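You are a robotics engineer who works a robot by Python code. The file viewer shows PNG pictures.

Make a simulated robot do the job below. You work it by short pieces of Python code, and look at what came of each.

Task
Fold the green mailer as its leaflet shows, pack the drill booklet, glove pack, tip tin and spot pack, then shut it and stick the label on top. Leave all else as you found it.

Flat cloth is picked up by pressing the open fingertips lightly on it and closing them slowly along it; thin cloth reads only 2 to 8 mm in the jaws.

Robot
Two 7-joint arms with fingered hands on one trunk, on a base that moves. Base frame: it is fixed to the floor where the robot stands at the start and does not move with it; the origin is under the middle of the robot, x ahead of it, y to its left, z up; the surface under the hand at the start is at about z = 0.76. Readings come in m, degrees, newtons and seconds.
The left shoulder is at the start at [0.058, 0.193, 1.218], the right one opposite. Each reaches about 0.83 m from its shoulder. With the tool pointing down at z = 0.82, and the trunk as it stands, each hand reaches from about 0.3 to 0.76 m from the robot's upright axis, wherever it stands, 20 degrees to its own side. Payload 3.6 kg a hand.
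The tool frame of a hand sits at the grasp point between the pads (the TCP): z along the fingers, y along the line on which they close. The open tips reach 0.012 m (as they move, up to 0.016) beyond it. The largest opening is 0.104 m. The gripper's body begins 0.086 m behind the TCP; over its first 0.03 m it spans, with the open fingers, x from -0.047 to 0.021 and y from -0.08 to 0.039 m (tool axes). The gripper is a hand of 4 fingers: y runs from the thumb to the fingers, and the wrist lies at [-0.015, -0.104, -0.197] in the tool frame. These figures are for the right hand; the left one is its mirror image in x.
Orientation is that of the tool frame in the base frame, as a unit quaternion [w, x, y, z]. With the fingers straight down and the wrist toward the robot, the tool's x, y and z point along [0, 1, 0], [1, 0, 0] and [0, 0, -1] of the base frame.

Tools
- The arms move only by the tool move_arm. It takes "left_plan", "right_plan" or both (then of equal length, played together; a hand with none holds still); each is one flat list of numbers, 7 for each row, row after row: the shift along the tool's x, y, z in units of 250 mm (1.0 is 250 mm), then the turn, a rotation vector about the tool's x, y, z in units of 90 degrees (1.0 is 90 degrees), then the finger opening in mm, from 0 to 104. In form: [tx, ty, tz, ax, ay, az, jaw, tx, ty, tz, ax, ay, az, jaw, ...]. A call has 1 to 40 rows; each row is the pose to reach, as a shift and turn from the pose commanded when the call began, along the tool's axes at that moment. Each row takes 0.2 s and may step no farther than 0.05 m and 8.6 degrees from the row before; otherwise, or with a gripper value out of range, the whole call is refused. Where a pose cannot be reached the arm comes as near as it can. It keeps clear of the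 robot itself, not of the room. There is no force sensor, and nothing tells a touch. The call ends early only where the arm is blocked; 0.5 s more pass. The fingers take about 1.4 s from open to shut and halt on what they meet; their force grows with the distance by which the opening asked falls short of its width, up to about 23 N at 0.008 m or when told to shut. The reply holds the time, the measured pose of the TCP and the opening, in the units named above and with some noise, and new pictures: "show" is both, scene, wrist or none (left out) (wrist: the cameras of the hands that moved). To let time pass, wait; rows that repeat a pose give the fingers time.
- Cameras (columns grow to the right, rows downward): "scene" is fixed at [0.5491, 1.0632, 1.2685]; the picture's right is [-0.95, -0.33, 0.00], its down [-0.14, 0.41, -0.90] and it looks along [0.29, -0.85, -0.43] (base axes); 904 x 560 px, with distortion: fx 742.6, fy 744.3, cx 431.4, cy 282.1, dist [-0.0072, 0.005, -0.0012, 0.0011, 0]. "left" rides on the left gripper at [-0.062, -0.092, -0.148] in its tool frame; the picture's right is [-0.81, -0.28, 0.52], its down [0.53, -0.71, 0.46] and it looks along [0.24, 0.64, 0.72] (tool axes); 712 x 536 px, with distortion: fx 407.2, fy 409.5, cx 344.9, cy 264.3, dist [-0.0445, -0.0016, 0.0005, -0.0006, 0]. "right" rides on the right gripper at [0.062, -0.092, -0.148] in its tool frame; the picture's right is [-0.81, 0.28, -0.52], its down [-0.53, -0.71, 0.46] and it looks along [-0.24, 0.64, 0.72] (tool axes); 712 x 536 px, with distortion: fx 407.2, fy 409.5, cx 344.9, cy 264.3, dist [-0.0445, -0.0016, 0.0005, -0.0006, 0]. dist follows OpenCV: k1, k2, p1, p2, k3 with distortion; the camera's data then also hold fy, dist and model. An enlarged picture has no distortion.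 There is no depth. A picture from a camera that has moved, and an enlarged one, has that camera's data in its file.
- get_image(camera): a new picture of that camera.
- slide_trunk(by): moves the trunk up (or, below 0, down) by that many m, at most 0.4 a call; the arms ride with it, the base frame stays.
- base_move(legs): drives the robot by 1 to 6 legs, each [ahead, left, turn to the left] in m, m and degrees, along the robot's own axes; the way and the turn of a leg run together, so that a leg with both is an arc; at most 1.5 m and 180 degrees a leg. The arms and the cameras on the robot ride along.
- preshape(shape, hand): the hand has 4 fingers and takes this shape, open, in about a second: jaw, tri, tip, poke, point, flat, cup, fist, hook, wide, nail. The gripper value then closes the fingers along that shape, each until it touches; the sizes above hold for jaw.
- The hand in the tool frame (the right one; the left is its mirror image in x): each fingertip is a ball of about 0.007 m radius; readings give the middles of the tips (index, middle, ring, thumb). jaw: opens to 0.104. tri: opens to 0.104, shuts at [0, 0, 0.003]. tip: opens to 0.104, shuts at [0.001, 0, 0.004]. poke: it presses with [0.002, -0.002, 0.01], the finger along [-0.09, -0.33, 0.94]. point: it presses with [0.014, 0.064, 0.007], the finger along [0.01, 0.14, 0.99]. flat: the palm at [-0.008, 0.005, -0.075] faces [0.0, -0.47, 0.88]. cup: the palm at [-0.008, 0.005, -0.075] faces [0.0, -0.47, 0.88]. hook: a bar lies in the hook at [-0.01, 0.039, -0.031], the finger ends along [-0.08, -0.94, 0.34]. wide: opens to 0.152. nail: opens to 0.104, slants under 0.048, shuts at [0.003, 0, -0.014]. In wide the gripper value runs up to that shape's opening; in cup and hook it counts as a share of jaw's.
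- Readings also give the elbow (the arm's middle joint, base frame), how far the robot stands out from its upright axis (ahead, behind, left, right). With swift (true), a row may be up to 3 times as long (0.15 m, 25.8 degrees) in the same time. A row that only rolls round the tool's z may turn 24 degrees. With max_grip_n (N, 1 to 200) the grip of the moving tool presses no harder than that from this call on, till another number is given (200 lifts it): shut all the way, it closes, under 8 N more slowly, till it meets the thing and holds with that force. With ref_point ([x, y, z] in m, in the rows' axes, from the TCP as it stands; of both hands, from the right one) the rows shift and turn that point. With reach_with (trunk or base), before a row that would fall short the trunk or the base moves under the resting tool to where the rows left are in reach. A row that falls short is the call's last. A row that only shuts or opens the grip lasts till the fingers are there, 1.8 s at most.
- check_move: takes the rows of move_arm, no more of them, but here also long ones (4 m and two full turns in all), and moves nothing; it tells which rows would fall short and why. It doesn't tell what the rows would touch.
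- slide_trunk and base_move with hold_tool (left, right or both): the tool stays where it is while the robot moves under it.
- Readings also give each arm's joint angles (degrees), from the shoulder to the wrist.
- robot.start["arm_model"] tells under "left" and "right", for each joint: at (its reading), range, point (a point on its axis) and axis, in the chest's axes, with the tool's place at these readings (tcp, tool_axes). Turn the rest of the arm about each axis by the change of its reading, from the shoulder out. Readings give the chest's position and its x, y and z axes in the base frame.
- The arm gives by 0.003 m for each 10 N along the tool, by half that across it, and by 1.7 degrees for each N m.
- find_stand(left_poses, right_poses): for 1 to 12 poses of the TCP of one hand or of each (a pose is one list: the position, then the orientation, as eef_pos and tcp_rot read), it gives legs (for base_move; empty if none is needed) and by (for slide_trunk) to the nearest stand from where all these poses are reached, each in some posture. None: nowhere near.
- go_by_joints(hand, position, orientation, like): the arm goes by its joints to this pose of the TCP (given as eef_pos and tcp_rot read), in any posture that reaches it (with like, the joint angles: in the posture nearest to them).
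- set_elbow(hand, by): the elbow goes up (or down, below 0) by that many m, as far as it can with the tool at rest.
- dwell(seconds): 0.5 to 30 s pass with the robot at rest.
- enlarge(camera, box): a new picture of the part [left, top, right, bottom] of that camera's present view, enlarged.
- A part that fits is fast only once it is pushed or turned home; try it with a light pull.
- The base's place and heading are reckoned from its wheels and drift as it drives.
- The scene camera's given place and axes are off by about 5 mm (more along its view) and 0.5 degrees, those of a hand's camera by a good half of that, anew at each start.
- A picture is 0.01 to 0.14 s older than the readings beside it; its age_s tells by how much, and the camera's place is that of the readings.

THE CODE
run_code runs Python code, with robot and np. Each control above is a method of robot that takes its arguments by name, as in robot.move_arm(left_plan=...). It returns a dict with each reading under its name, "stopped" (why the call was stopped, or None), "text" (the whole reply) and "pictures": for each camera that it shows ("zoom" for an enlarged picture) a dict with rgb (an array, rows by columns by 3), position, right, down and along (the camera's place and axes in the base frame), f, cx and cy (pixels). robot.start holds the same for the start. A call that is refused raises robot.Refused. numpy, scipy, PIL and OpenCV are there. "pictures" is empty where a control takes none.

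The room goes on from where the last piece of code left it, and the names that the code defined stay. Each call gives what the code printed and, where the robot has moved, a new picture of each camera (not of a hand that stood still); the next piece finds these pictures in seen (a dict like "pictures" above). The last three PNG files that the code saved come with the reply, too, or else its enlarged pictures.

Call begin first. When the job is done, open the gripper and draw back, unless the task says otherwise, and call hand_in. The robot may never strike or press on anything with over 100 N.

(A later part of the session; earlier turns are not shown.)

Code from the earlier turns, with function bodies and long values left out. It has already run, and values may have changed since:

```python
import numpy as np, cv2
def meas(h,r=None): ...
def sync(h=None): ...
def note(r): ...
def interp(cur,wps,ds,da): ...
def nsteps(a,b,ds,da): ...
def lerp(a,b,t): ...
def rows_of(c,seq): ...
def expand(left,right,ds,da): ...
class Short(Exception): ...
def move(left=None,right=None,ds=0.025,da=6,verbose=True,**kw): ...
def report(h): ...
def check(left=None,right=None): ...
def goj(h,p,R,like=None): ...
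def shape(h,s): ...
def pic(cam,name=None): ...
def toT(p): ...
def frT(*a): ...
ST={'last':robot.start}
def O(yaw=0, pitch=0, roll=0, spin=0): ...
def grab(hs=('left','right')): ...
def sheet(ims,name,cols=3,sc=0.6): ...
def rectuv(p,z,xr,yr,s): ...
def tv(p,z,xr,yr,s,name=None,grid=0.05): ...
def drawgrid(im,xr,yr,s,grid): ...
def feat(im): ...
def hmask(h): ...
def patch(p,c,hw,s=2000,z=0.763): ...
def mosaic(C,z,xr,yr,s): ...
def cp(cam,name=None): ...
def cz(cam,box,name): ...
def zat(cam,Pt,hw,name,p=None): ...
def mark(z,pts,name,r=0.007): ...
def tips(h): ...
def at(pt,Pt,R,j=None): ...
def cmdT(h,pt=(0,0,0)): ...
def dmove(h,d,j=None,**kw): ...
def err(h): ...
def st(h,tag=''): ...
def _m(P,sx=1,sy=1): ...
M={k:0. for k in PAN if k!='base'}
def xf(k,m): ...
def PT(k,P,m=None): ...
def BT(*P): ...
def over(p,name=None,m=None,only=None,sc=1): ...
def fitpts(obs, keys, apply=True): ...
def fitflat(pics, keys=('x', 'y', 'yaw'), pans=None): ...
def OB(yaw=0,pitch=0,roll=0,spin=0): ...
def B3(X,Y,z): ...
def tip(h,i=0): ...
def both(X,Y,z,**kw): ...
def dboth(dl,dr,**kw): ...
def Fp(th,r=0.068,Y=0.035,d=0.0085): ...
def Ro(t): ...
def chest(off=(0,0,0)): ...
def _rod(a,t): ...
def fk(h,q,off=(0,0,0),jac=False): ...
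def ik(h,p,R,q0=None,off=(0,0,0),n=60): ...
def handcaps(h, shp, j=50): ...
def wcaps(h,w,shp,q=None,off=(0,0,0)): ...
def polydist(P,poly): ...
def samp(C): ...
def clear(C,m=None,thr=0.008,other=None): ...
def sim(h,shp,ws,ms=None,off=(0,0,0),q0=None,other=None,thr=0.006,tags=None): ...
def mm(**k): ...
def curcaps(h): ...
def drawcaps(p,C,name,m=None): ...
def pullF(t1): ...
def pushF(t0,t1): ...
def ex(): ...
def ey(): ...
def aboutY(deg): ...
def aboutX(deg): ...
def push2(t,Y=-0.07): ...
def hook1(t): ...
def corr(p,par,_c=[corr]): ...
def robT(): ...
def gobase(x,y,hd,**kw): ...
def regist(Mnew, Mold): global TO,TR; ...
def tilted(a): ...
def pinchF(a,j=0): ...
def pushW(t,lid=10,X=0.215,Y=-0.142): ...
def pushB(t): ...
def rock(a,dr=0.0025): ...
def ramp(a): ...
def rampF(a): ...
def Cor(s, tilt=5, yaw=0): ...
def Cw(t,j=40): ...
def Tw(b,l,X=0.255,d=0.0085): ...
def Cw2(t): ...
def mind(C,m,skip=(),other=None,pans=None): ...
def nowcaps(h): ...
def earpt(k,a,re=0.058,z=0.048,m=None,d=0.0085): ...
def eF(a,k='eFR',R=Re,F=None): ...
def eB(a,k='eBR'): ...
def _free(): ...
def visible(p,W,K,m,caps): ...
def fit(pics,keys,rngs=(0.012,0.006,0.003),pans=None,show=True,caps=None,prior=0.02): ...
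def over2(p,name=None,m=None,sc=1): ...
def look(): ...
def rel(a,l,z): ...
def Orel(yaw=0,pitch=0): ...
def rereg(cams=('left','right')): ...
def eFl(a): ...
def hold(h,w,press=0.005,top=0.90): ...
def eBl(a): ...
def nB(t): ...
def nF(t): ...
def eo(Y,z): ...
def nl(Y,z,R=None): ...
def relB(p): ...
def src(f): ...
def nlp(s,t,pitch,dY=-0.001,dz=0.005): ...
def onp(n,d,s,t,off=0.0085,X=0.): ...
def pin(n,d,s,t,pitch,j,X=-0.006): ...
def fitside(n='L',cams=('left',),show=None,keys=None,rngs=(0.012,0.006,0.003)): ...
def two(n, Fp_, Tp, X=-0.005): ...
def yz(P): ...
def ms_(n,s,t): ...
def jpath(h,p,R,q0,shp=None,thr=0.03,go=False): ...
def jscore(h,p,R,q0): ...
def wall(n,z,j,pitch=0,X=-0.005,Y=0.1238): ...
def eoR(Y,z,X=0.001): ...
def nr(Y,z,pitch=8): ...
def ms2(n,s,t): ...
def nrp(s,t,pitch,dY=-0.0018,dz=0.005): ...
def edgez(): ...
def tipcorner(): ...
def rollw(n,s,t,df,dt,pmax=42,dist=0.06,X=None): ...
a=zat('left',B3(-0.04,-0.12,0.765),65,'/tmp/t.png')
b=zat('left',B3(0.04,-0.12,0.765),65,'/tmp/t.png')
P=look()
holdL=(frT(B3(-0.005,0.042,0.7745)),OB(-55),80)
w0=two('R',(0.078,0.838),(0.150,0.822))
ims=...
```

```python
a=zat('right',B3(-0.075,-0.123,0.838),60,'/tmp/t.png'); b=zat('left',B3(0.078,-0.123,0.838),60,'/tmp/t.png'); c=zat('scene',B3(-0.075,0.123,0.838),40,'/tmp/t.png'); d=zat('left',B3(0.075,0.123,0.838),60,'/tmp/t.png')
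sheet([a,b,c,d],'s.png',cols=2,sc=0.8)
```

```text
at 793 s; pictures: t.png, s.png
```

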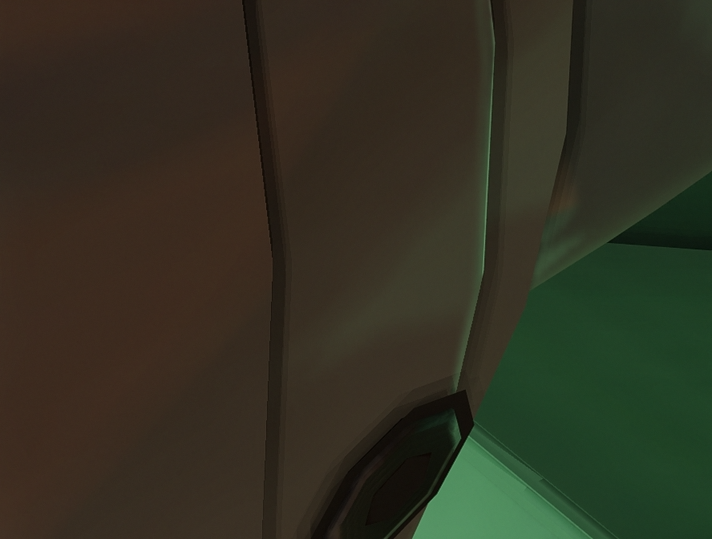

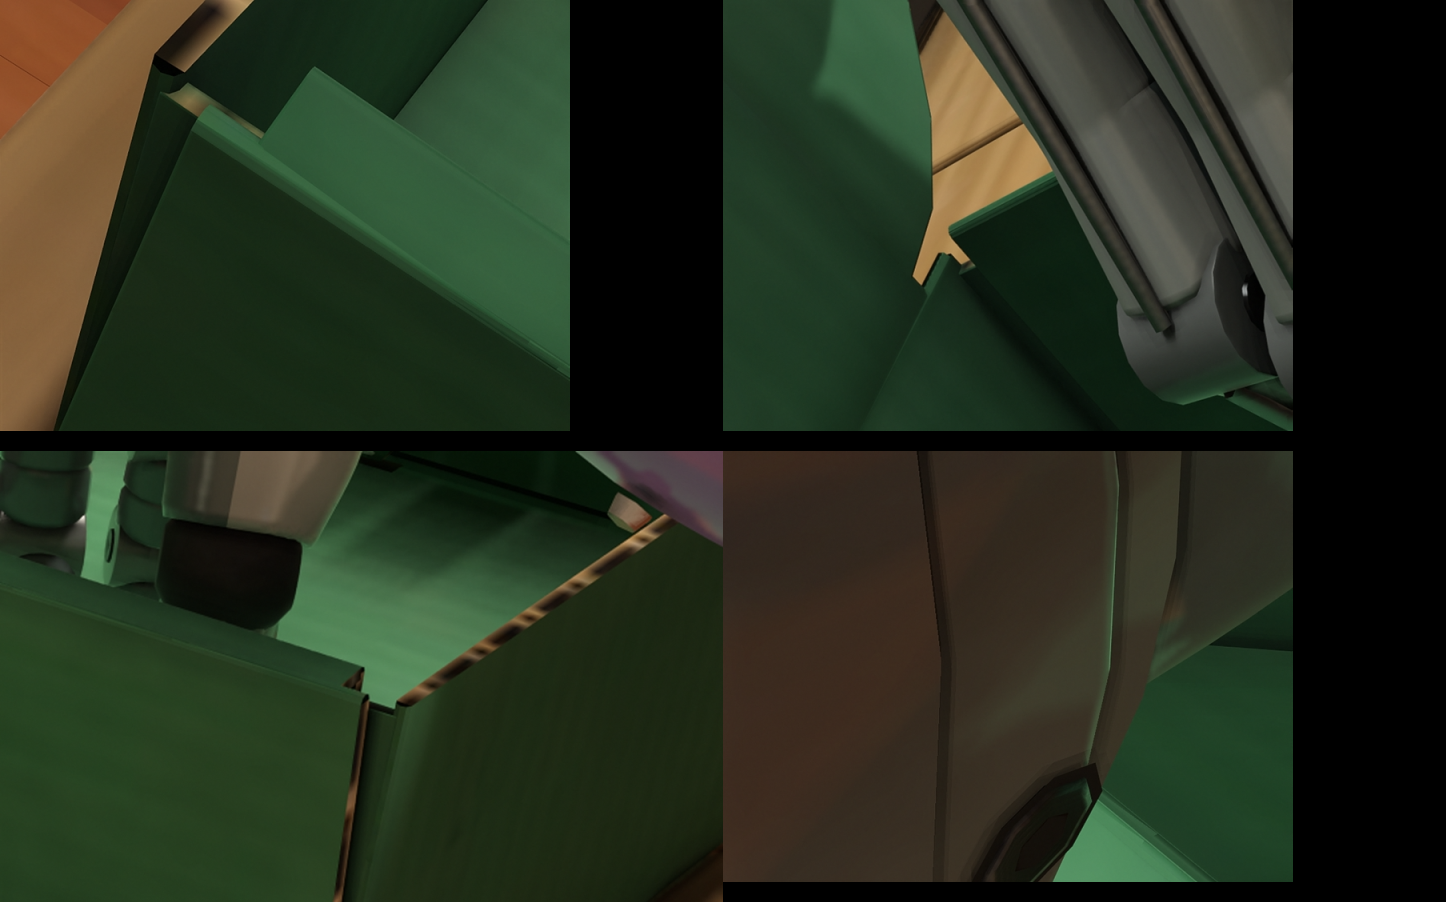

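```python
move(right=[wall('R',0.799,0,Y=0.122)],verbose=False)
move(right=[wall('R',0.803,40,Y=0.114),wall('R',0.83,46,Y=0.118),wall('R',0.875,40,Y=0.125)],ds=0.01,verbose=False)
w1=two('R',(0.135,0.872),(0.156,0.848)); w2=two('R',(0.135,0.856),(0.156,0.832)); w3=two('R',(0.1145,0.856),(0.135,0.832))
move(right=[w1],verbose=False); sync('right')
M.update(ms_('R',81,119)); fit([cp('right'),cp('left')],['x','y','yaw','sR','iR','F','B'],rngs=(0.008,0.004,0.003))
w2=two('R',(0.135,0.856),(0.156,0.832)); w3=two('R',(0.1145,0.856),(0.135,0.832))
move(right=[w2,w3],ds=0.006,verbose=False)
ims=[cp('left')]
for z in (0.851,0.847,0.843,0.839):
    move(right=[two('R',(0.119,z),(0.135,z-0.019))],ds=0.002,verbose=False); print(z,np.round(err('right'),1),np.round(err('left'),1),ST['last']['right_opening'],relB(toT(tips('right')))[[0,1,3]].round(4).tolist()); ims.append(cp('left'))
ims.append(zat('right',B3(-0.075,-0.123,0.838),60,'/tmp/t.png'))
sheet(ims,'s.png',cols=3,sc=0.6)
```

```text
fit {'x': 0.5587, 'y': 0.1822, 'yaw': -3.1, 'sR': 88.7, 'iR': 33.6, 'F': 90.6, 'B': 84.3} med 0.75 {'F': 28, 'tuck': 23, 'eFL': 3, 'eBL': 5, 'tL': 1, 'iL': 25, 'eFR': 14, 'eBR': 4, 'wR': 16, 'sR': 27, 'tR': 2, 'iR': 41}
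0.851 [-2.3 -1.  -1.2] [ 2.8 -0.9  6.8] 0.0139 [[-0.0136, -0.121, 0.0873], [0.0032, -0.1188, 0.0872], [-0.0069, -0.1368, 0.0696]]
0.847 [-1.6 -1.4  2.3] [ 2.8 -0.9  6.8] 0.013 [[-0.0132, -0.1194, 0.0871], [0.0039, -0.1191, 0.0868], [-0.0058, -0.1358, 0.07]]
0.843 [-1.3 -1.3  5.5] [ 2.7 -1.   6.8] 0.0122 [[-0.0127, -0.1185, 0.0857], [0.0041, -0.1188, 0.0869], [-0.0064, -0.1352, 0.0701]]
0.839 [-1.6 -0.2  7.2] [ 2.5 -0.8  6.9] 0.0127 [[-0.0125, -0.1157, 0.0854], [0.0042, -0.1159, 0.0859], [-0.0063, -0.133, 0.07]]
at 805 s; pictures: scene, right, t.png, s.png
```

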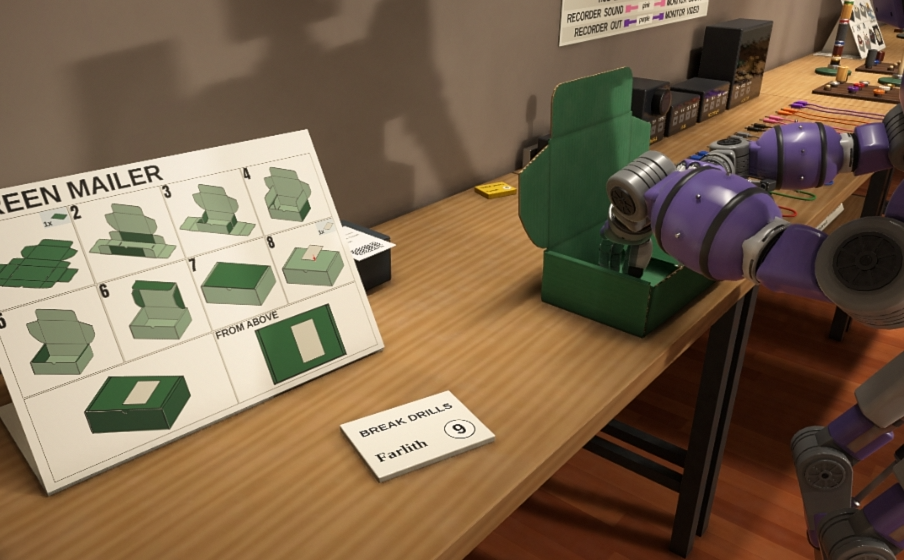

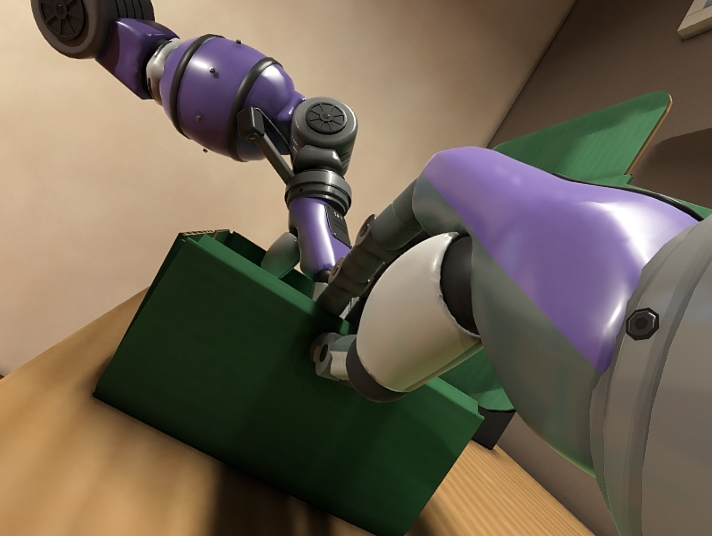

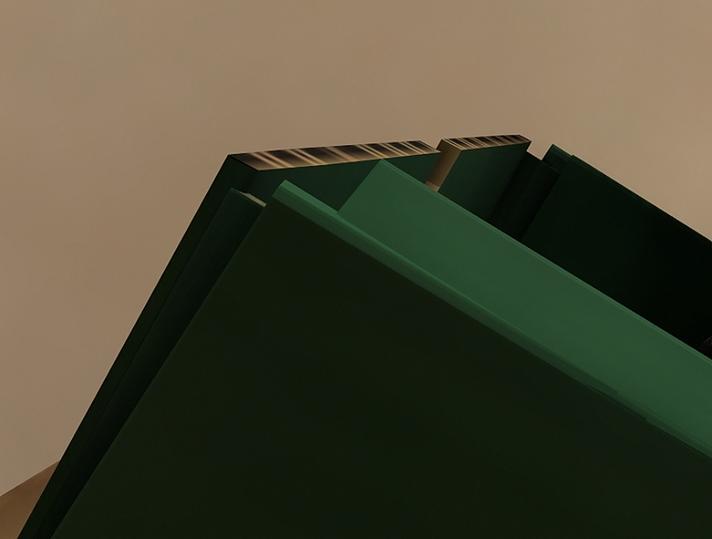

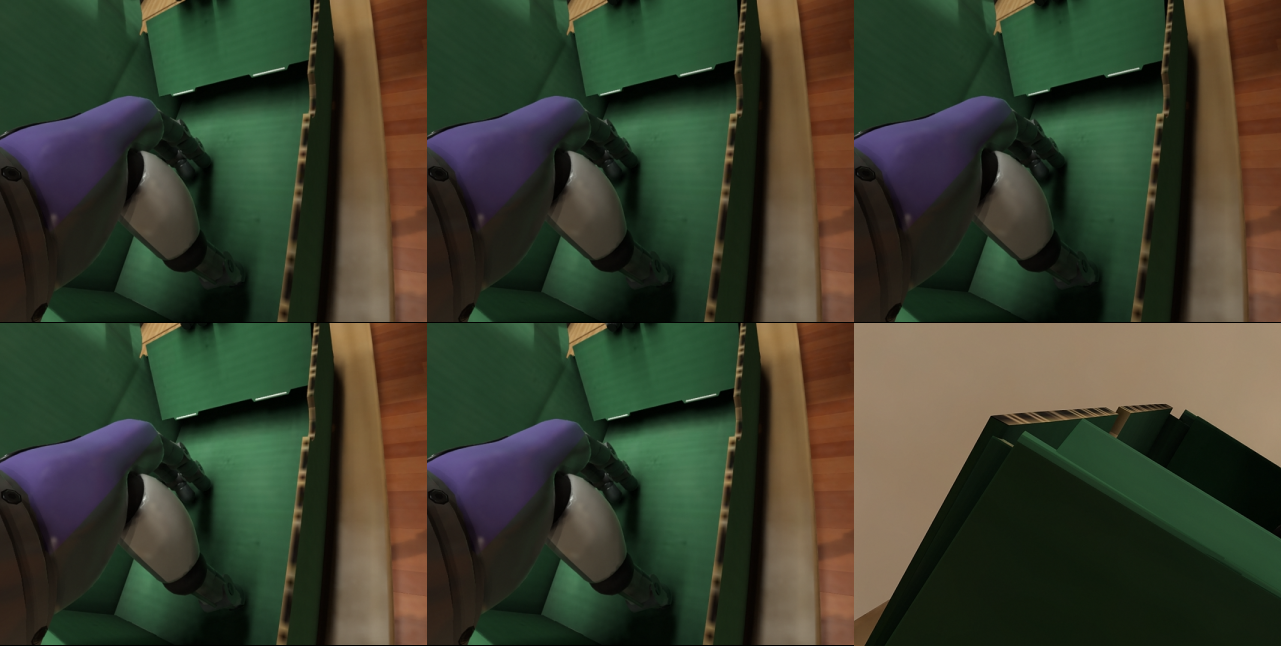

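```python
move(right=[two('R',(0.116,0.856),(0.142,0.832)),two('R',(0.125,0.875),(0.155,0.852))],ds=0.006,verbose=False)
def ft(n,Y,z,pitch=8,j=60,X=0.0):
    sg=1 if n=='L' else -1
    return at((0.0105*sg,j/2000+0.007,0.004),B3(X,sg*Y,z),OB(-90*sg,pitch),j)
move(right=[ft('R',0.125,0.872)],verbose=False); sync('right')
M.update(sR=87,tR=45,iR=77); r_=cp('right'); z=zat('right',B3(-0.075,-0.123,0.838),60,'/tmp/t.png'); l=cp('left')
fit([r_,l,z],['y','sR','tR','iR'],rngs=(0.005,0.003,0.002)); print(relB(PT('iR',(0,-0.21))),relB(toT(tips('right'))))
sheet([over2(z),over2(l)],'s.png',cols=2,sc=0.9)
```

```text
fit {'y': 0.1852, 'sR': 87.5, 'tR': 50.9, 'iR': 78.6} med 0.86 {'tuck': 6, 'eFL': 12, 'eBL': 6, 'wL': 12, 'sL': 4, 'tL': 1, 'iL': 39, 'eFR': 14, 'wR': 12, 'sR': 23, 'tR': 2, 'iR': 81, 'F': 25, 'eBR': 1}
[ 0.     -0.1255  0.0819] [[-0.0178 -0.1301  0.1094]
 [-0.0012 -0.1314  0.1088]
 [ 0.0151 -0.1301  0.1118]
 [-0.0114 -0.205   0.1003]]
at 808 s; pictures: scene, right, t.png, s.png
```

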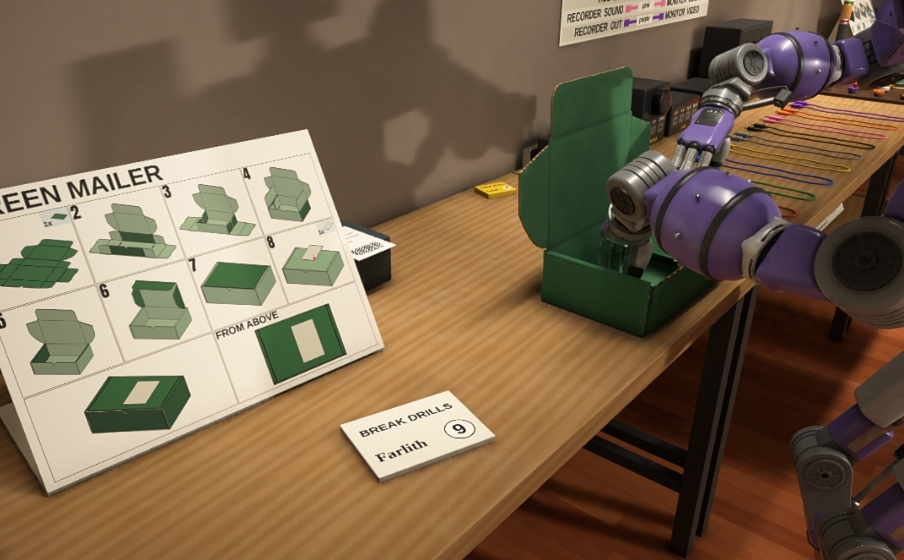

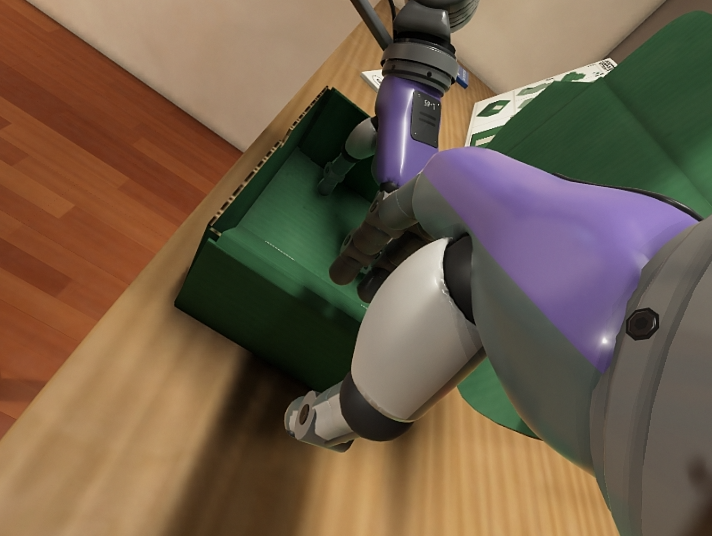

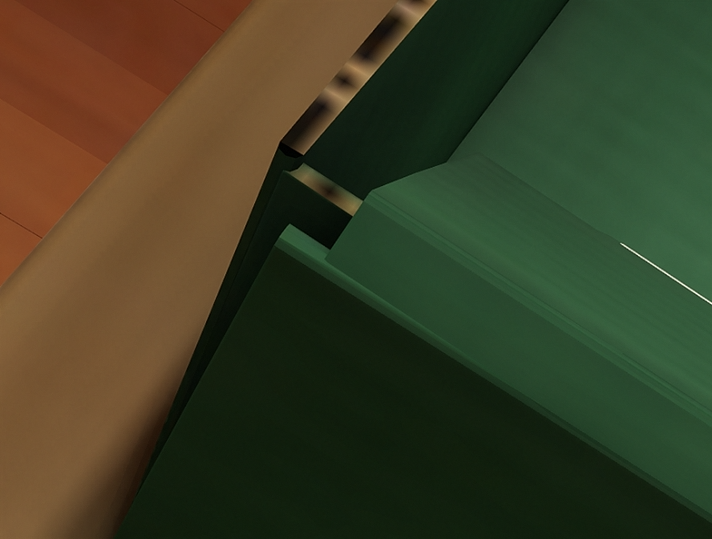

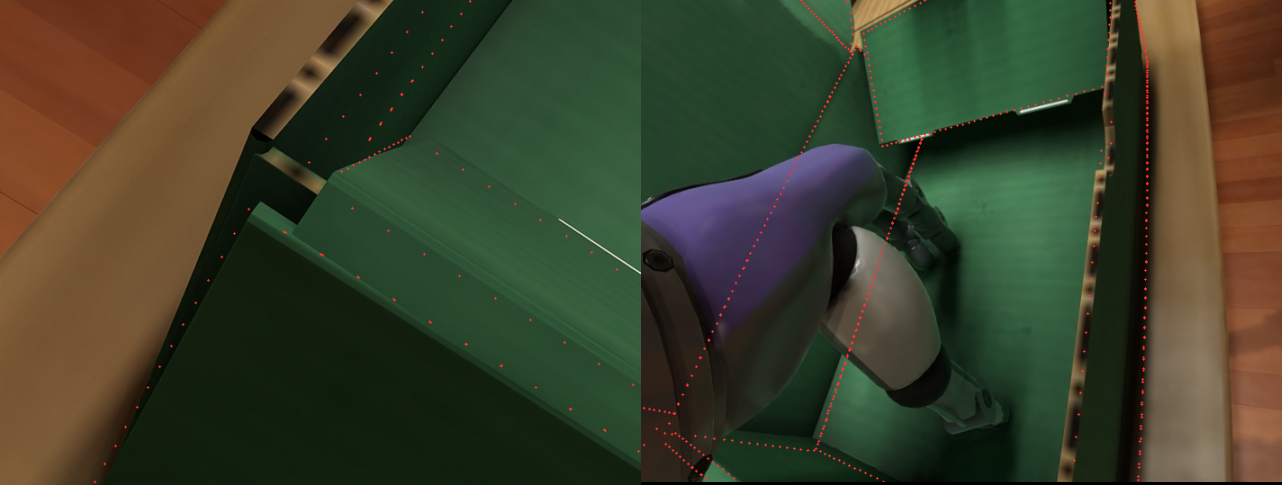

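```python
M['F']=87
ims=[]
move(right=[ft('R',0.1275,0.858)],ds=0.005,verbose=False)
for Y,z in ((0.1268,0.852),(0.125,0.847),(0.1232,0.843),(0.122,0.839)):
    move(right=[ft('R',Y,z)],ds=0.002,verbose=False); print(z,np.round(err('right'),1),np.round(err('left'),1),ST['last']['right_opening'],relB(toT(tips('right')))[[0,1,2]].round(4).tolist()); ims+=[cp('left'),zat('right',B3(-0.075,-0.123,0.838),60,'/tmp/t.png')]
sheet(ims,'s.png',cols=4,sc=0.5)
```

```text
0.852 [ 1.2  1.2 -0.4] [ 2.8 -0.9  6.9] 0.0576 [[-0.0149, -0.1253, 0.0891], [0.0016, -0.1268, 0.0886], [0.0179, -0.1256, 0.0917]]
0.847 [0.8 1.9 0.6] [ 2.8 -0.9  6.9] 0.0599 [[-0.0166, -0.1222, 0.0853], [0.0016, -0.1222, 0.0855], [0.0174, -0.1232, 0.0881]]
0.843 [0.8 3.7 3.6] [ 2.7 -1.   6.9] 0.0602 [[-0.0167, -0.1186, 0.0845], [0.0015, -0.1186, 0.0847], [0.0174, -0.1197, 0.0873]]
0.839 [-0.3  3.8  6.2] [ 2.6 -0.9  6.9] 0.06 [[-0.0167, -0.118, 0.0838], [0.0003, -0.1173, 0.0836], [0.0162, -0.1184, 0.0861]]
at 813 s; pictures: scene, right, t.png, s.png
```

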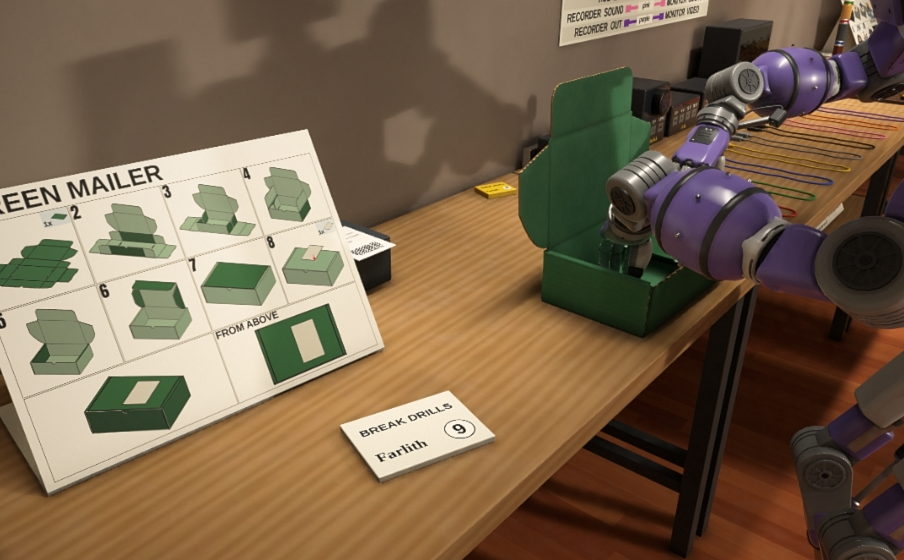

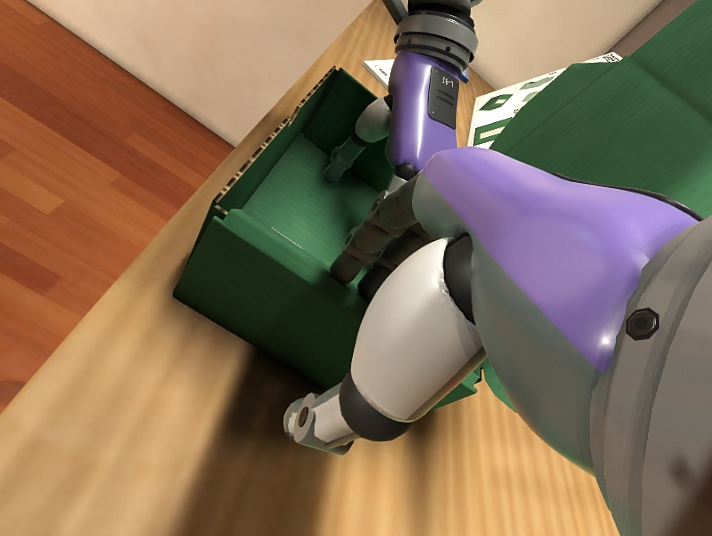

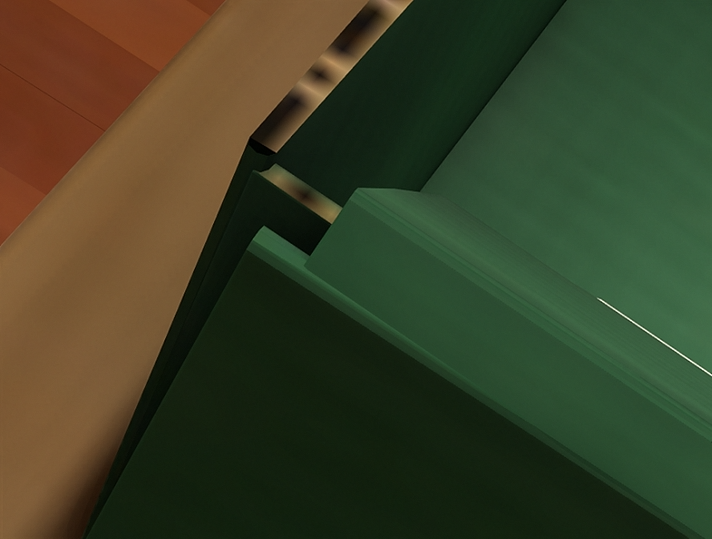

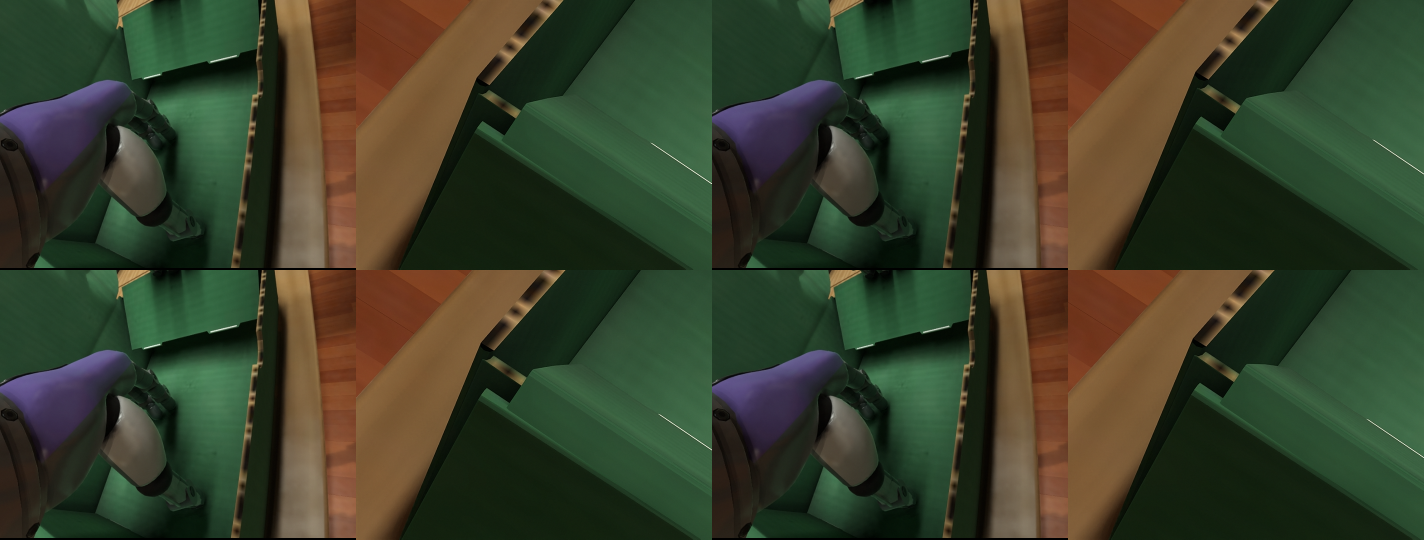

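```python
a=cz('right',[280,225,400,315],'a.png'); b=cz('left',[230,0,410,135],'b.png'); c=zat('scene',B3(0,-0.12,0.84),50,'c.png')
```

```text
at 813 s; pictures: a.png, b.png, c.png
```

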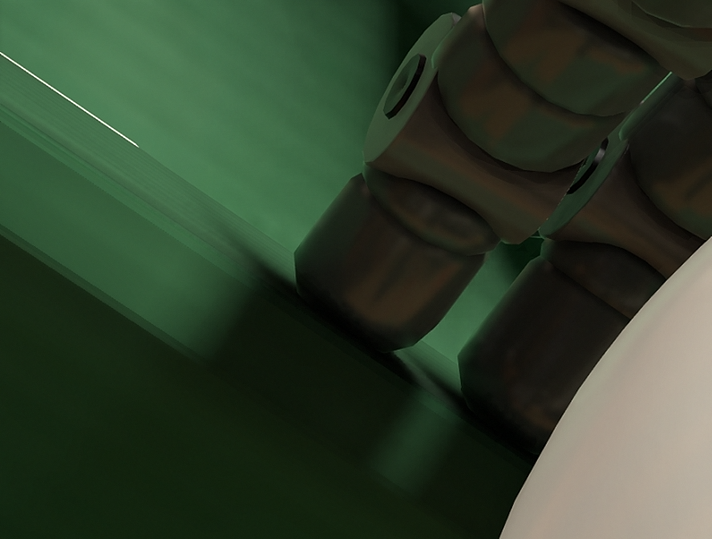

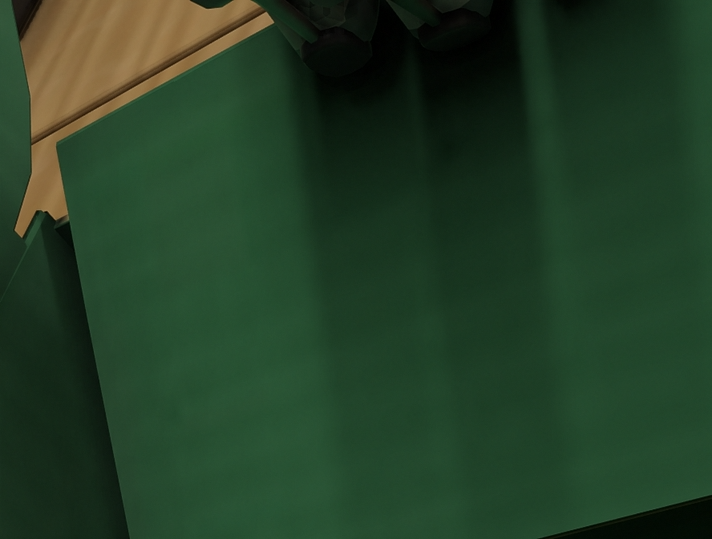

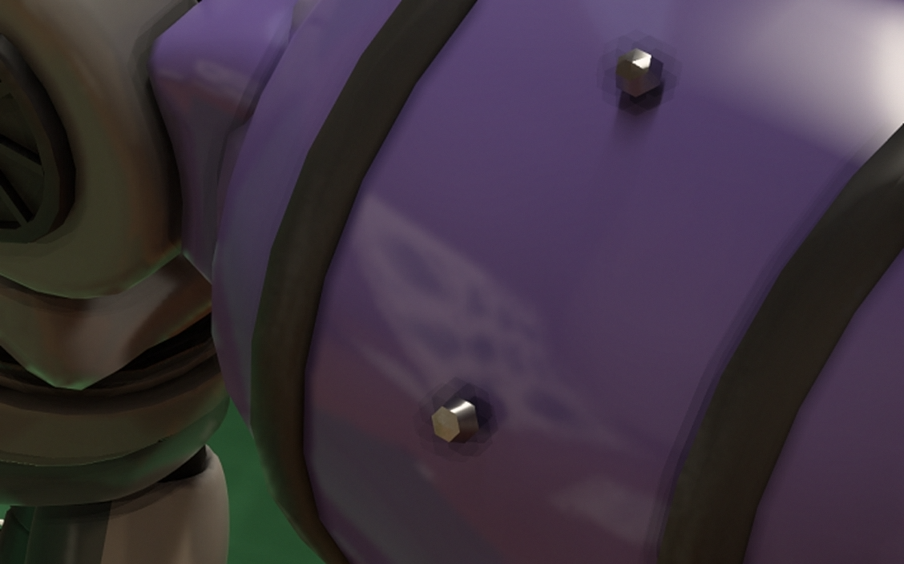

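```python
move(right=[ft('R',0.122,0.850),ft('R',0.124,0.858),ft('R',0.129,0.858)],ds=0.004,verbose=False)
ims=[cz('right',[280,225,400,315],'/tmp/t.png')]
Y=0.129
for z in (0.852,0.849,0.846,0.843,0.840,0.837,0.834):
    move(right=[ft('R',Y,z)],ds=0.002,verbose=False); t=relB(toT(tips('right')))[:2].mean(0); print(z,round(Y,4),np.round(err('right'),1),t.round(4))
    Y+=0.8*(0.1262+t[1])+ (0.0007 if z<0.85 else 0)
    if z in (0.849,0.843,0.834): ims.append(cz('right',[280,225,400,315],'/tmp/t.png'))
    if err('right')[2]>11: break
ims+=[cp('left'),zat('right',B3(-0.075,-0.123,0.838),60,'/tmp/t.png')]
sheet(ims,'s.png',cols=3,sc=0.6)
```

```text
0.852 0.129 [0.2 2.9 0.1] [-0.0076 -0.1259  0.0899]
0.849 0.1292 [0.5 1.6 2. ] [-0.0075 -0.1267  0.089 ]
0.846 0.1296 [0.9 2.6 3.6] [-0.0065 -0.1263  0.088 ]
0.843 0.1302 [-0.1  3.7  6.2] [-0.0084 -0.1265  0.0876]
0.84 0.1306 [0.9 3.2 9.1] [-0.0074 -0.1274  0.0877]
!! SHORT time_s: 820.3
left_eef_pos: [0.5995, 0.0369, 0.7744]
left_tcp_rot: [0.004, 0.993, 0.116, 0.006]
left_opening: 0.0774
left_shape: jaw
left_fingertips: [[-0.0063, 0.0472, 0.0048], [0.0113, 0.0454, 0.0027], [0.0275, 0.0469, -0.0003], [0.0011, -0.0485, 0.0032]]
left_joint angles: [52.2, 18.5, -47.6, 90.5, 57.0, -67.9, -42.7]
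left_elbow: [0.3489, 0.3089, 0.9604]
right_eef_pos: [0.5194, -0.1448, 0.8481]
right_tcp_rot: [0.021, 0.181, 0.98, 0.084]
right_opening: 0.0626
right_shape: jaw
right_fingertips: [[0.0063, 0.0388, 0.0053], [-0.011, 0.0369, 0.0028], [-0.0273, 0.0372, 0.0014], [-0.0001, -0.0383, 0.0024]]
right_joint angles: [0.7, 57.1, -1.1, 127.3, 78.2, -49.7, -41.3]
right_elbow: [0.2472, -0.4404, 1.0471]
right joints allow a turn about the tool's z of: [100.0, -230.0]
trunk travel left (down, up): [-0.445, 0.091]
robot x, y, heading: [0.1707, 0.0086, 7.6]
stands out: [0.49, 0.26, 0.347, 0.532]
chest position: [0.2056, 0.0144, 1.2242]
chest axes: [[0.9077, 0.1209, -0.4018], [-0.1323, 0.9912, -0.0008], [0.3982, 0.0539, 0.9157]]
Traceback (most recent call last):
  File "code147", line 5, in <module>
    move(right=[ft('R',Y,z)],ds=0.002,verbose=False); t=relB(toT(tips('right')))[:2].mean(0); print(z,round(Y,4),np.round(err('right'),1),t.round(4))
    ~~~~^^^^^^^^^^^^^^^^^^^^^^^^^^^^^^^^^^^^^^^^^^^^
Short
at 820 s; pictures: scene, right, t.png
```

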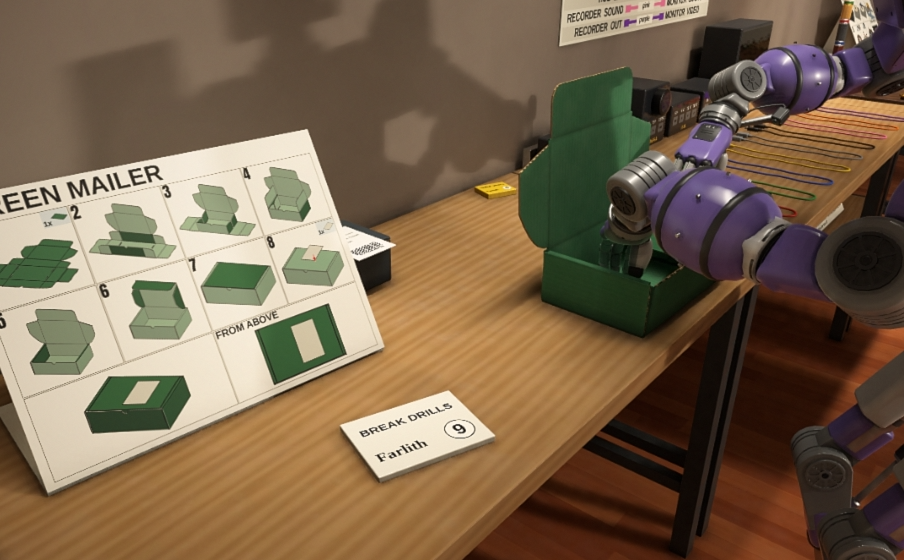

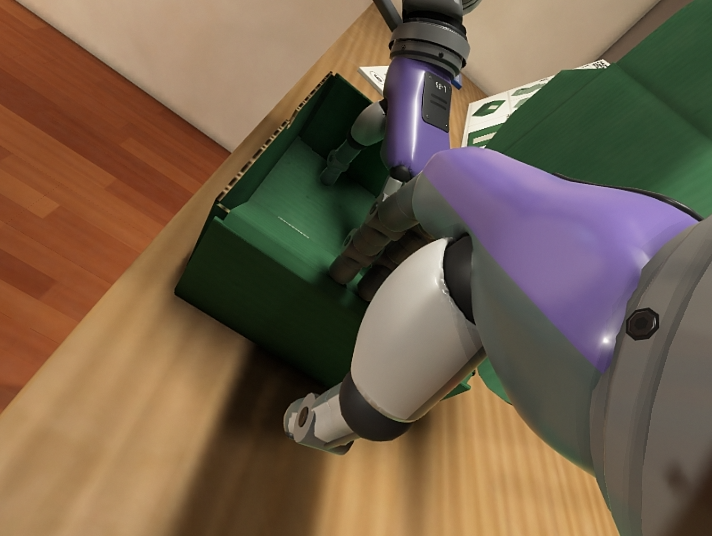

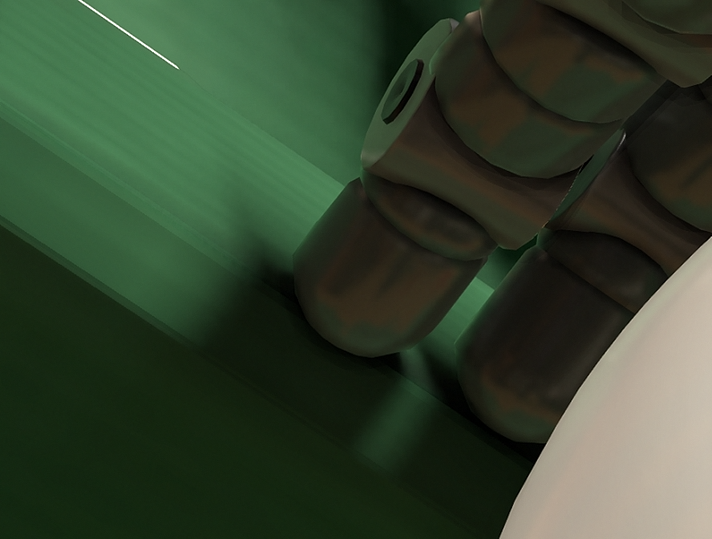

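```python
try: dmove('right',[0,0,0.022],verbose=False,ds=0.008)
except Short: pass
sync('right'); print(relB(toT(tips('right')))[:2].mean(0))
move(right=[ft('R',0.146,0.862),ft('R',0.146,0.8495)],ds=0.006,verbose=False); sync('right')
ims=[]
for Y in (0.140,0.136,0.132,0.128):
    move(right=[ft('R',Y,0.8495)],ds=0.002,verbose=False); t=relB(toT(tips('right')))[:2].mean(0); print(Y,np.round(err('right'),1),t.round(4))
    ims+=[cz('right',[280,225,400,315],'/tmp/t.png'),zat('right',B3(-0.075,-0.123,0.838),60,'/tmp/t.png')]
sheet(ims,'s.png',cols=4,sc=0.5)
```

```text
[-0.0081 -0.127   0.0975]
0.14 [-1.   1.4 -0.4] [-0.0097 -0.1393  0.087 ]
0.136 [-0.9  0.1 -0.5] [-0.0095 -0.1359  0.0874]
0.132 [0.  0.8 0.4] [-0.0092 -0.1311  0.0879]
0.128 [-0.6  0.3 -1.3] [-0.0087 -0.1287  0.086 ]
at 827 s; pictures: scene, right, t.png, s.png
```

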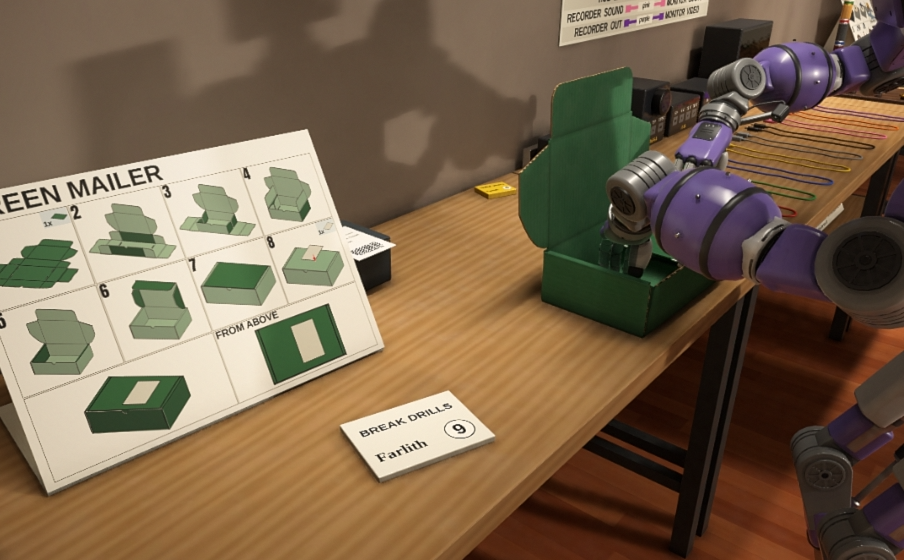

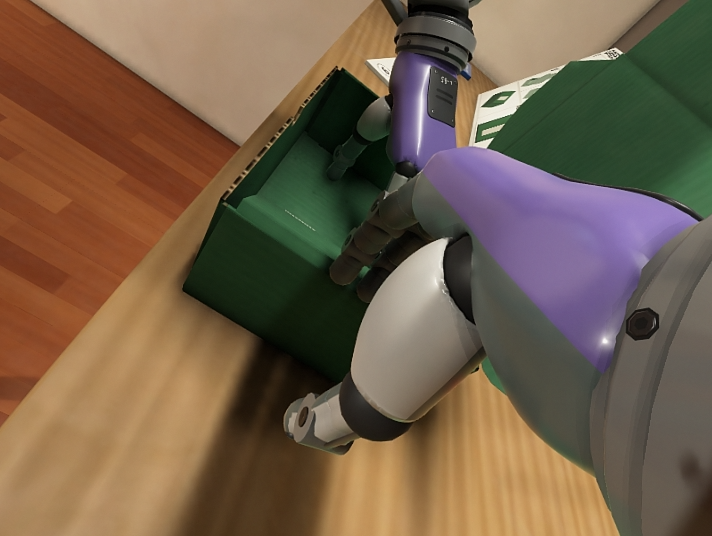

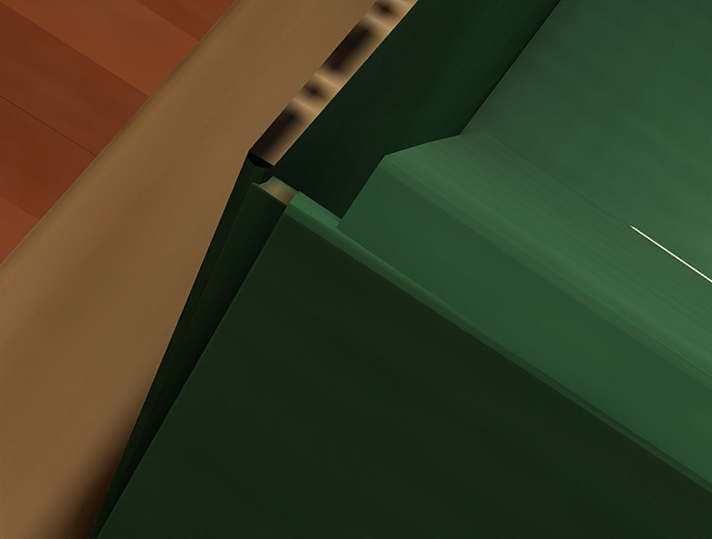

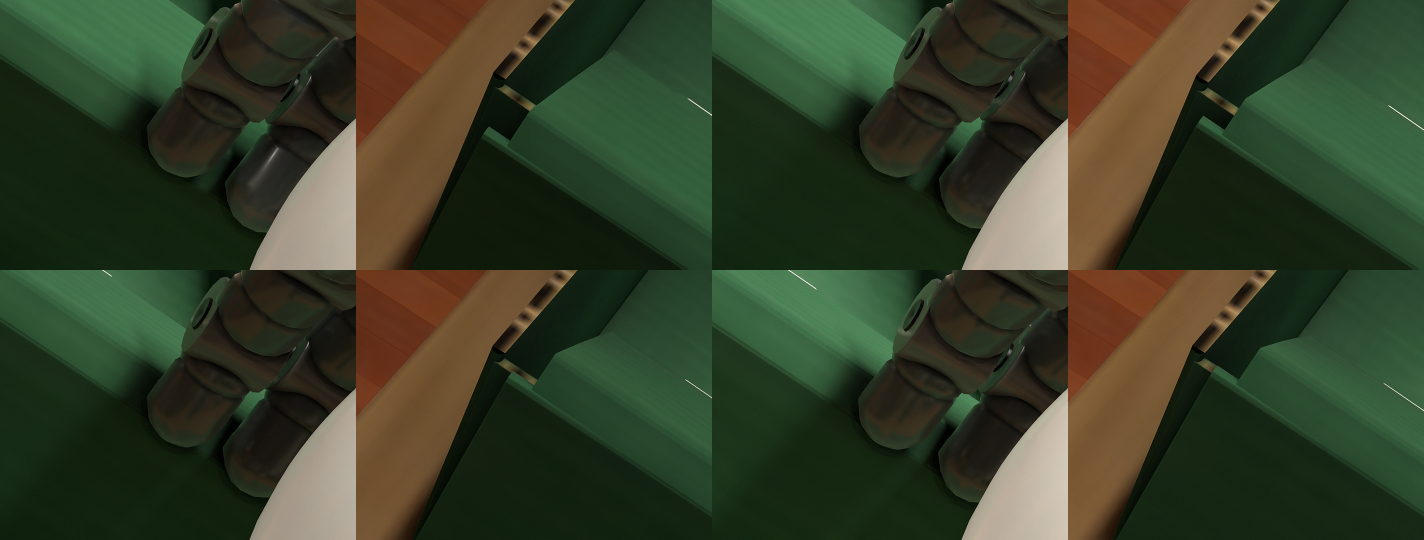

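```python
move(right=[ft('R',0.1265,0.8515),ft('R',0.1245,0.8522)],ds=0.001,verbose=False); t=relB(toT(tips('right')))[:2].mean(0); print(np.round(err('right'),1),t.round(4))
ims=[cz('right',[280,225,400,315],'/tmp/t.png'),zat('right',B3(-0.075,-0.123,0.838),60,'/tmp/t.png')]
Y=0.125
for z,Yt in ((0.848,0.1238),(0.845,0.123),(0.842,0.122),(0.839,0.121)):
    move(right=[ft('R',Y,z)],ds=0.002,verbose=False); t=relB(toT(tips('right')))[:2].mean(0); print(z,round(Y,4),np.round(err('right'),1),t.round(4))
    Y+=0.6*(Yt+t[1])
    ims+=[cz('right',[280,225,400,315],'/tmp/t.png'),zat('right',B3(-0.075,-0.123,0.838),60,'/tmp/t.png')]
    if err('right')[2]>7.5: break
sheet(ims+[cp('left')],'s.png',cols=4,sc=0.5)
```

```text
[ 0.1  0.2 -0.7] [-0.0079 -0.1248  0.0895]
0.848 0.125 [-0.3  2.4  3.4] [-0.0085 -0.1232  0.0898]
0.845 0.1254 [-0.3  0.8  4.9] [-0.0083 -0.1241  0.0884]
0.842 0.1247 [-0.3  3.   7.7] [-0.0081 -0.122   0.089 ]
at 832 s; pictures: scene, right, t.png, s.png
```

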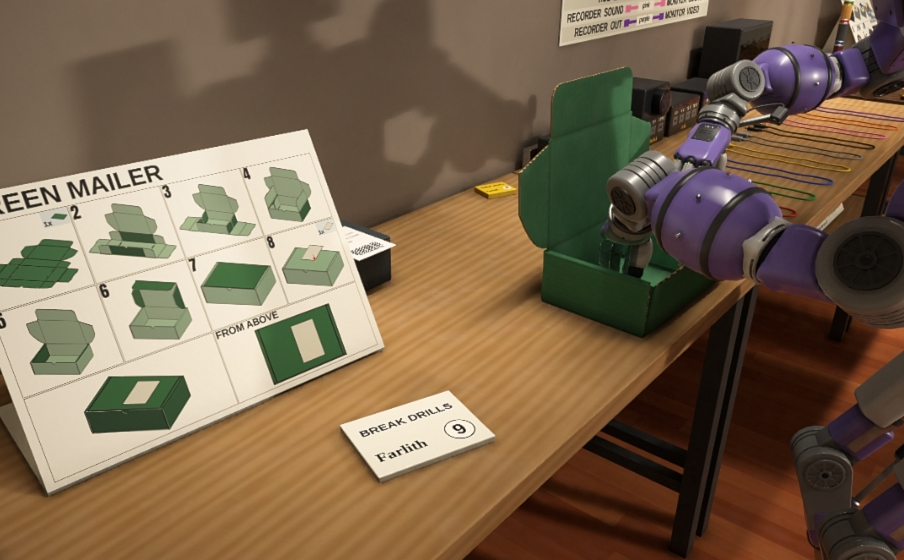

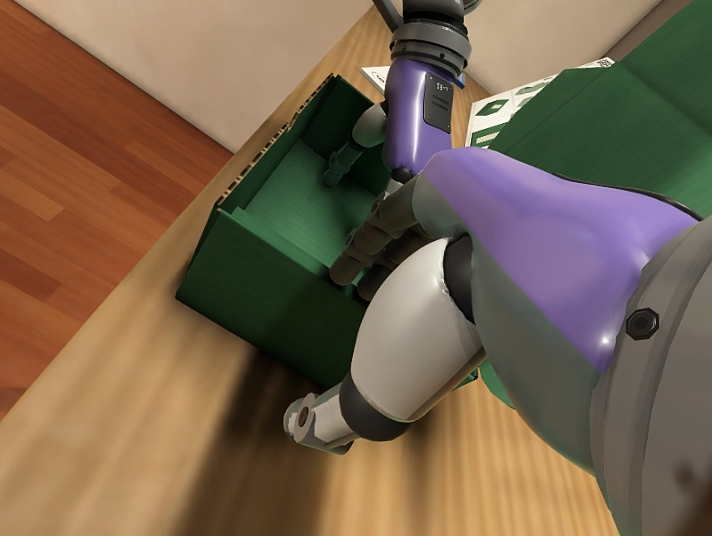

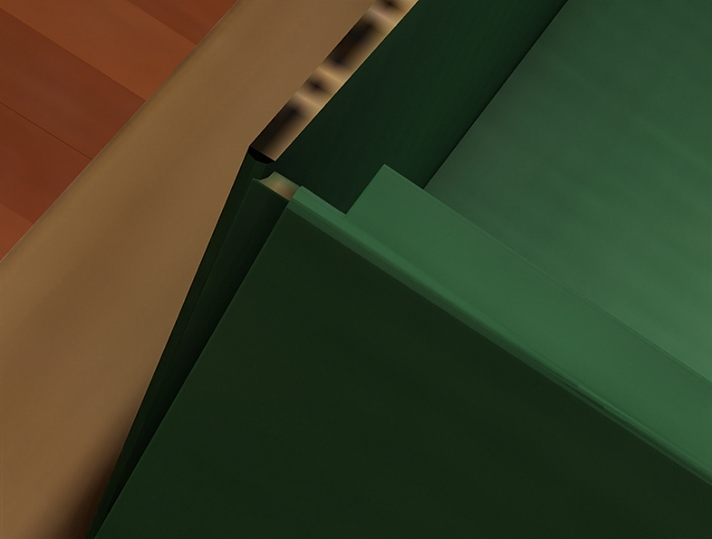

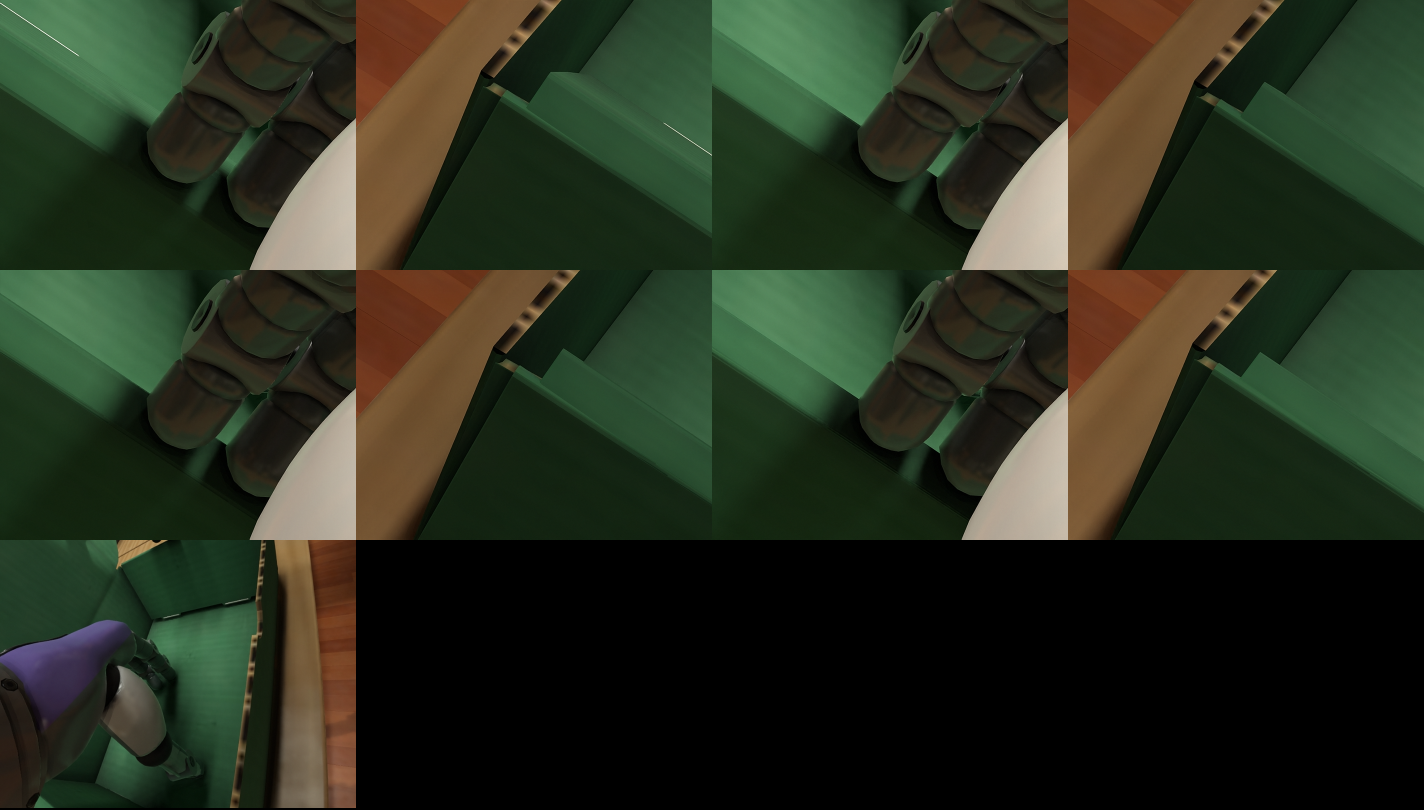

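```python
a=zat('left',B3(0,-0.11,0.78),150,'a.png'); b=zat('left',B3(-0.04,-0.115,0.765),65,'b.png')
M.update(sR=90,tR=80,iR=85); l=cp('left'); fit([l,a],['tR','iR'],rngs=(0.006,0.003,0.002),pans=['iR']); print(relB(PT('iR',(0,-0.2865))))
```

```text
fit {'tR': 89.8, 'iR': 62.4} med 0.74 {'iR': 77}
[-0.     -0.085   0.0106]
at 832 s; pictures: a.png, b.png
```

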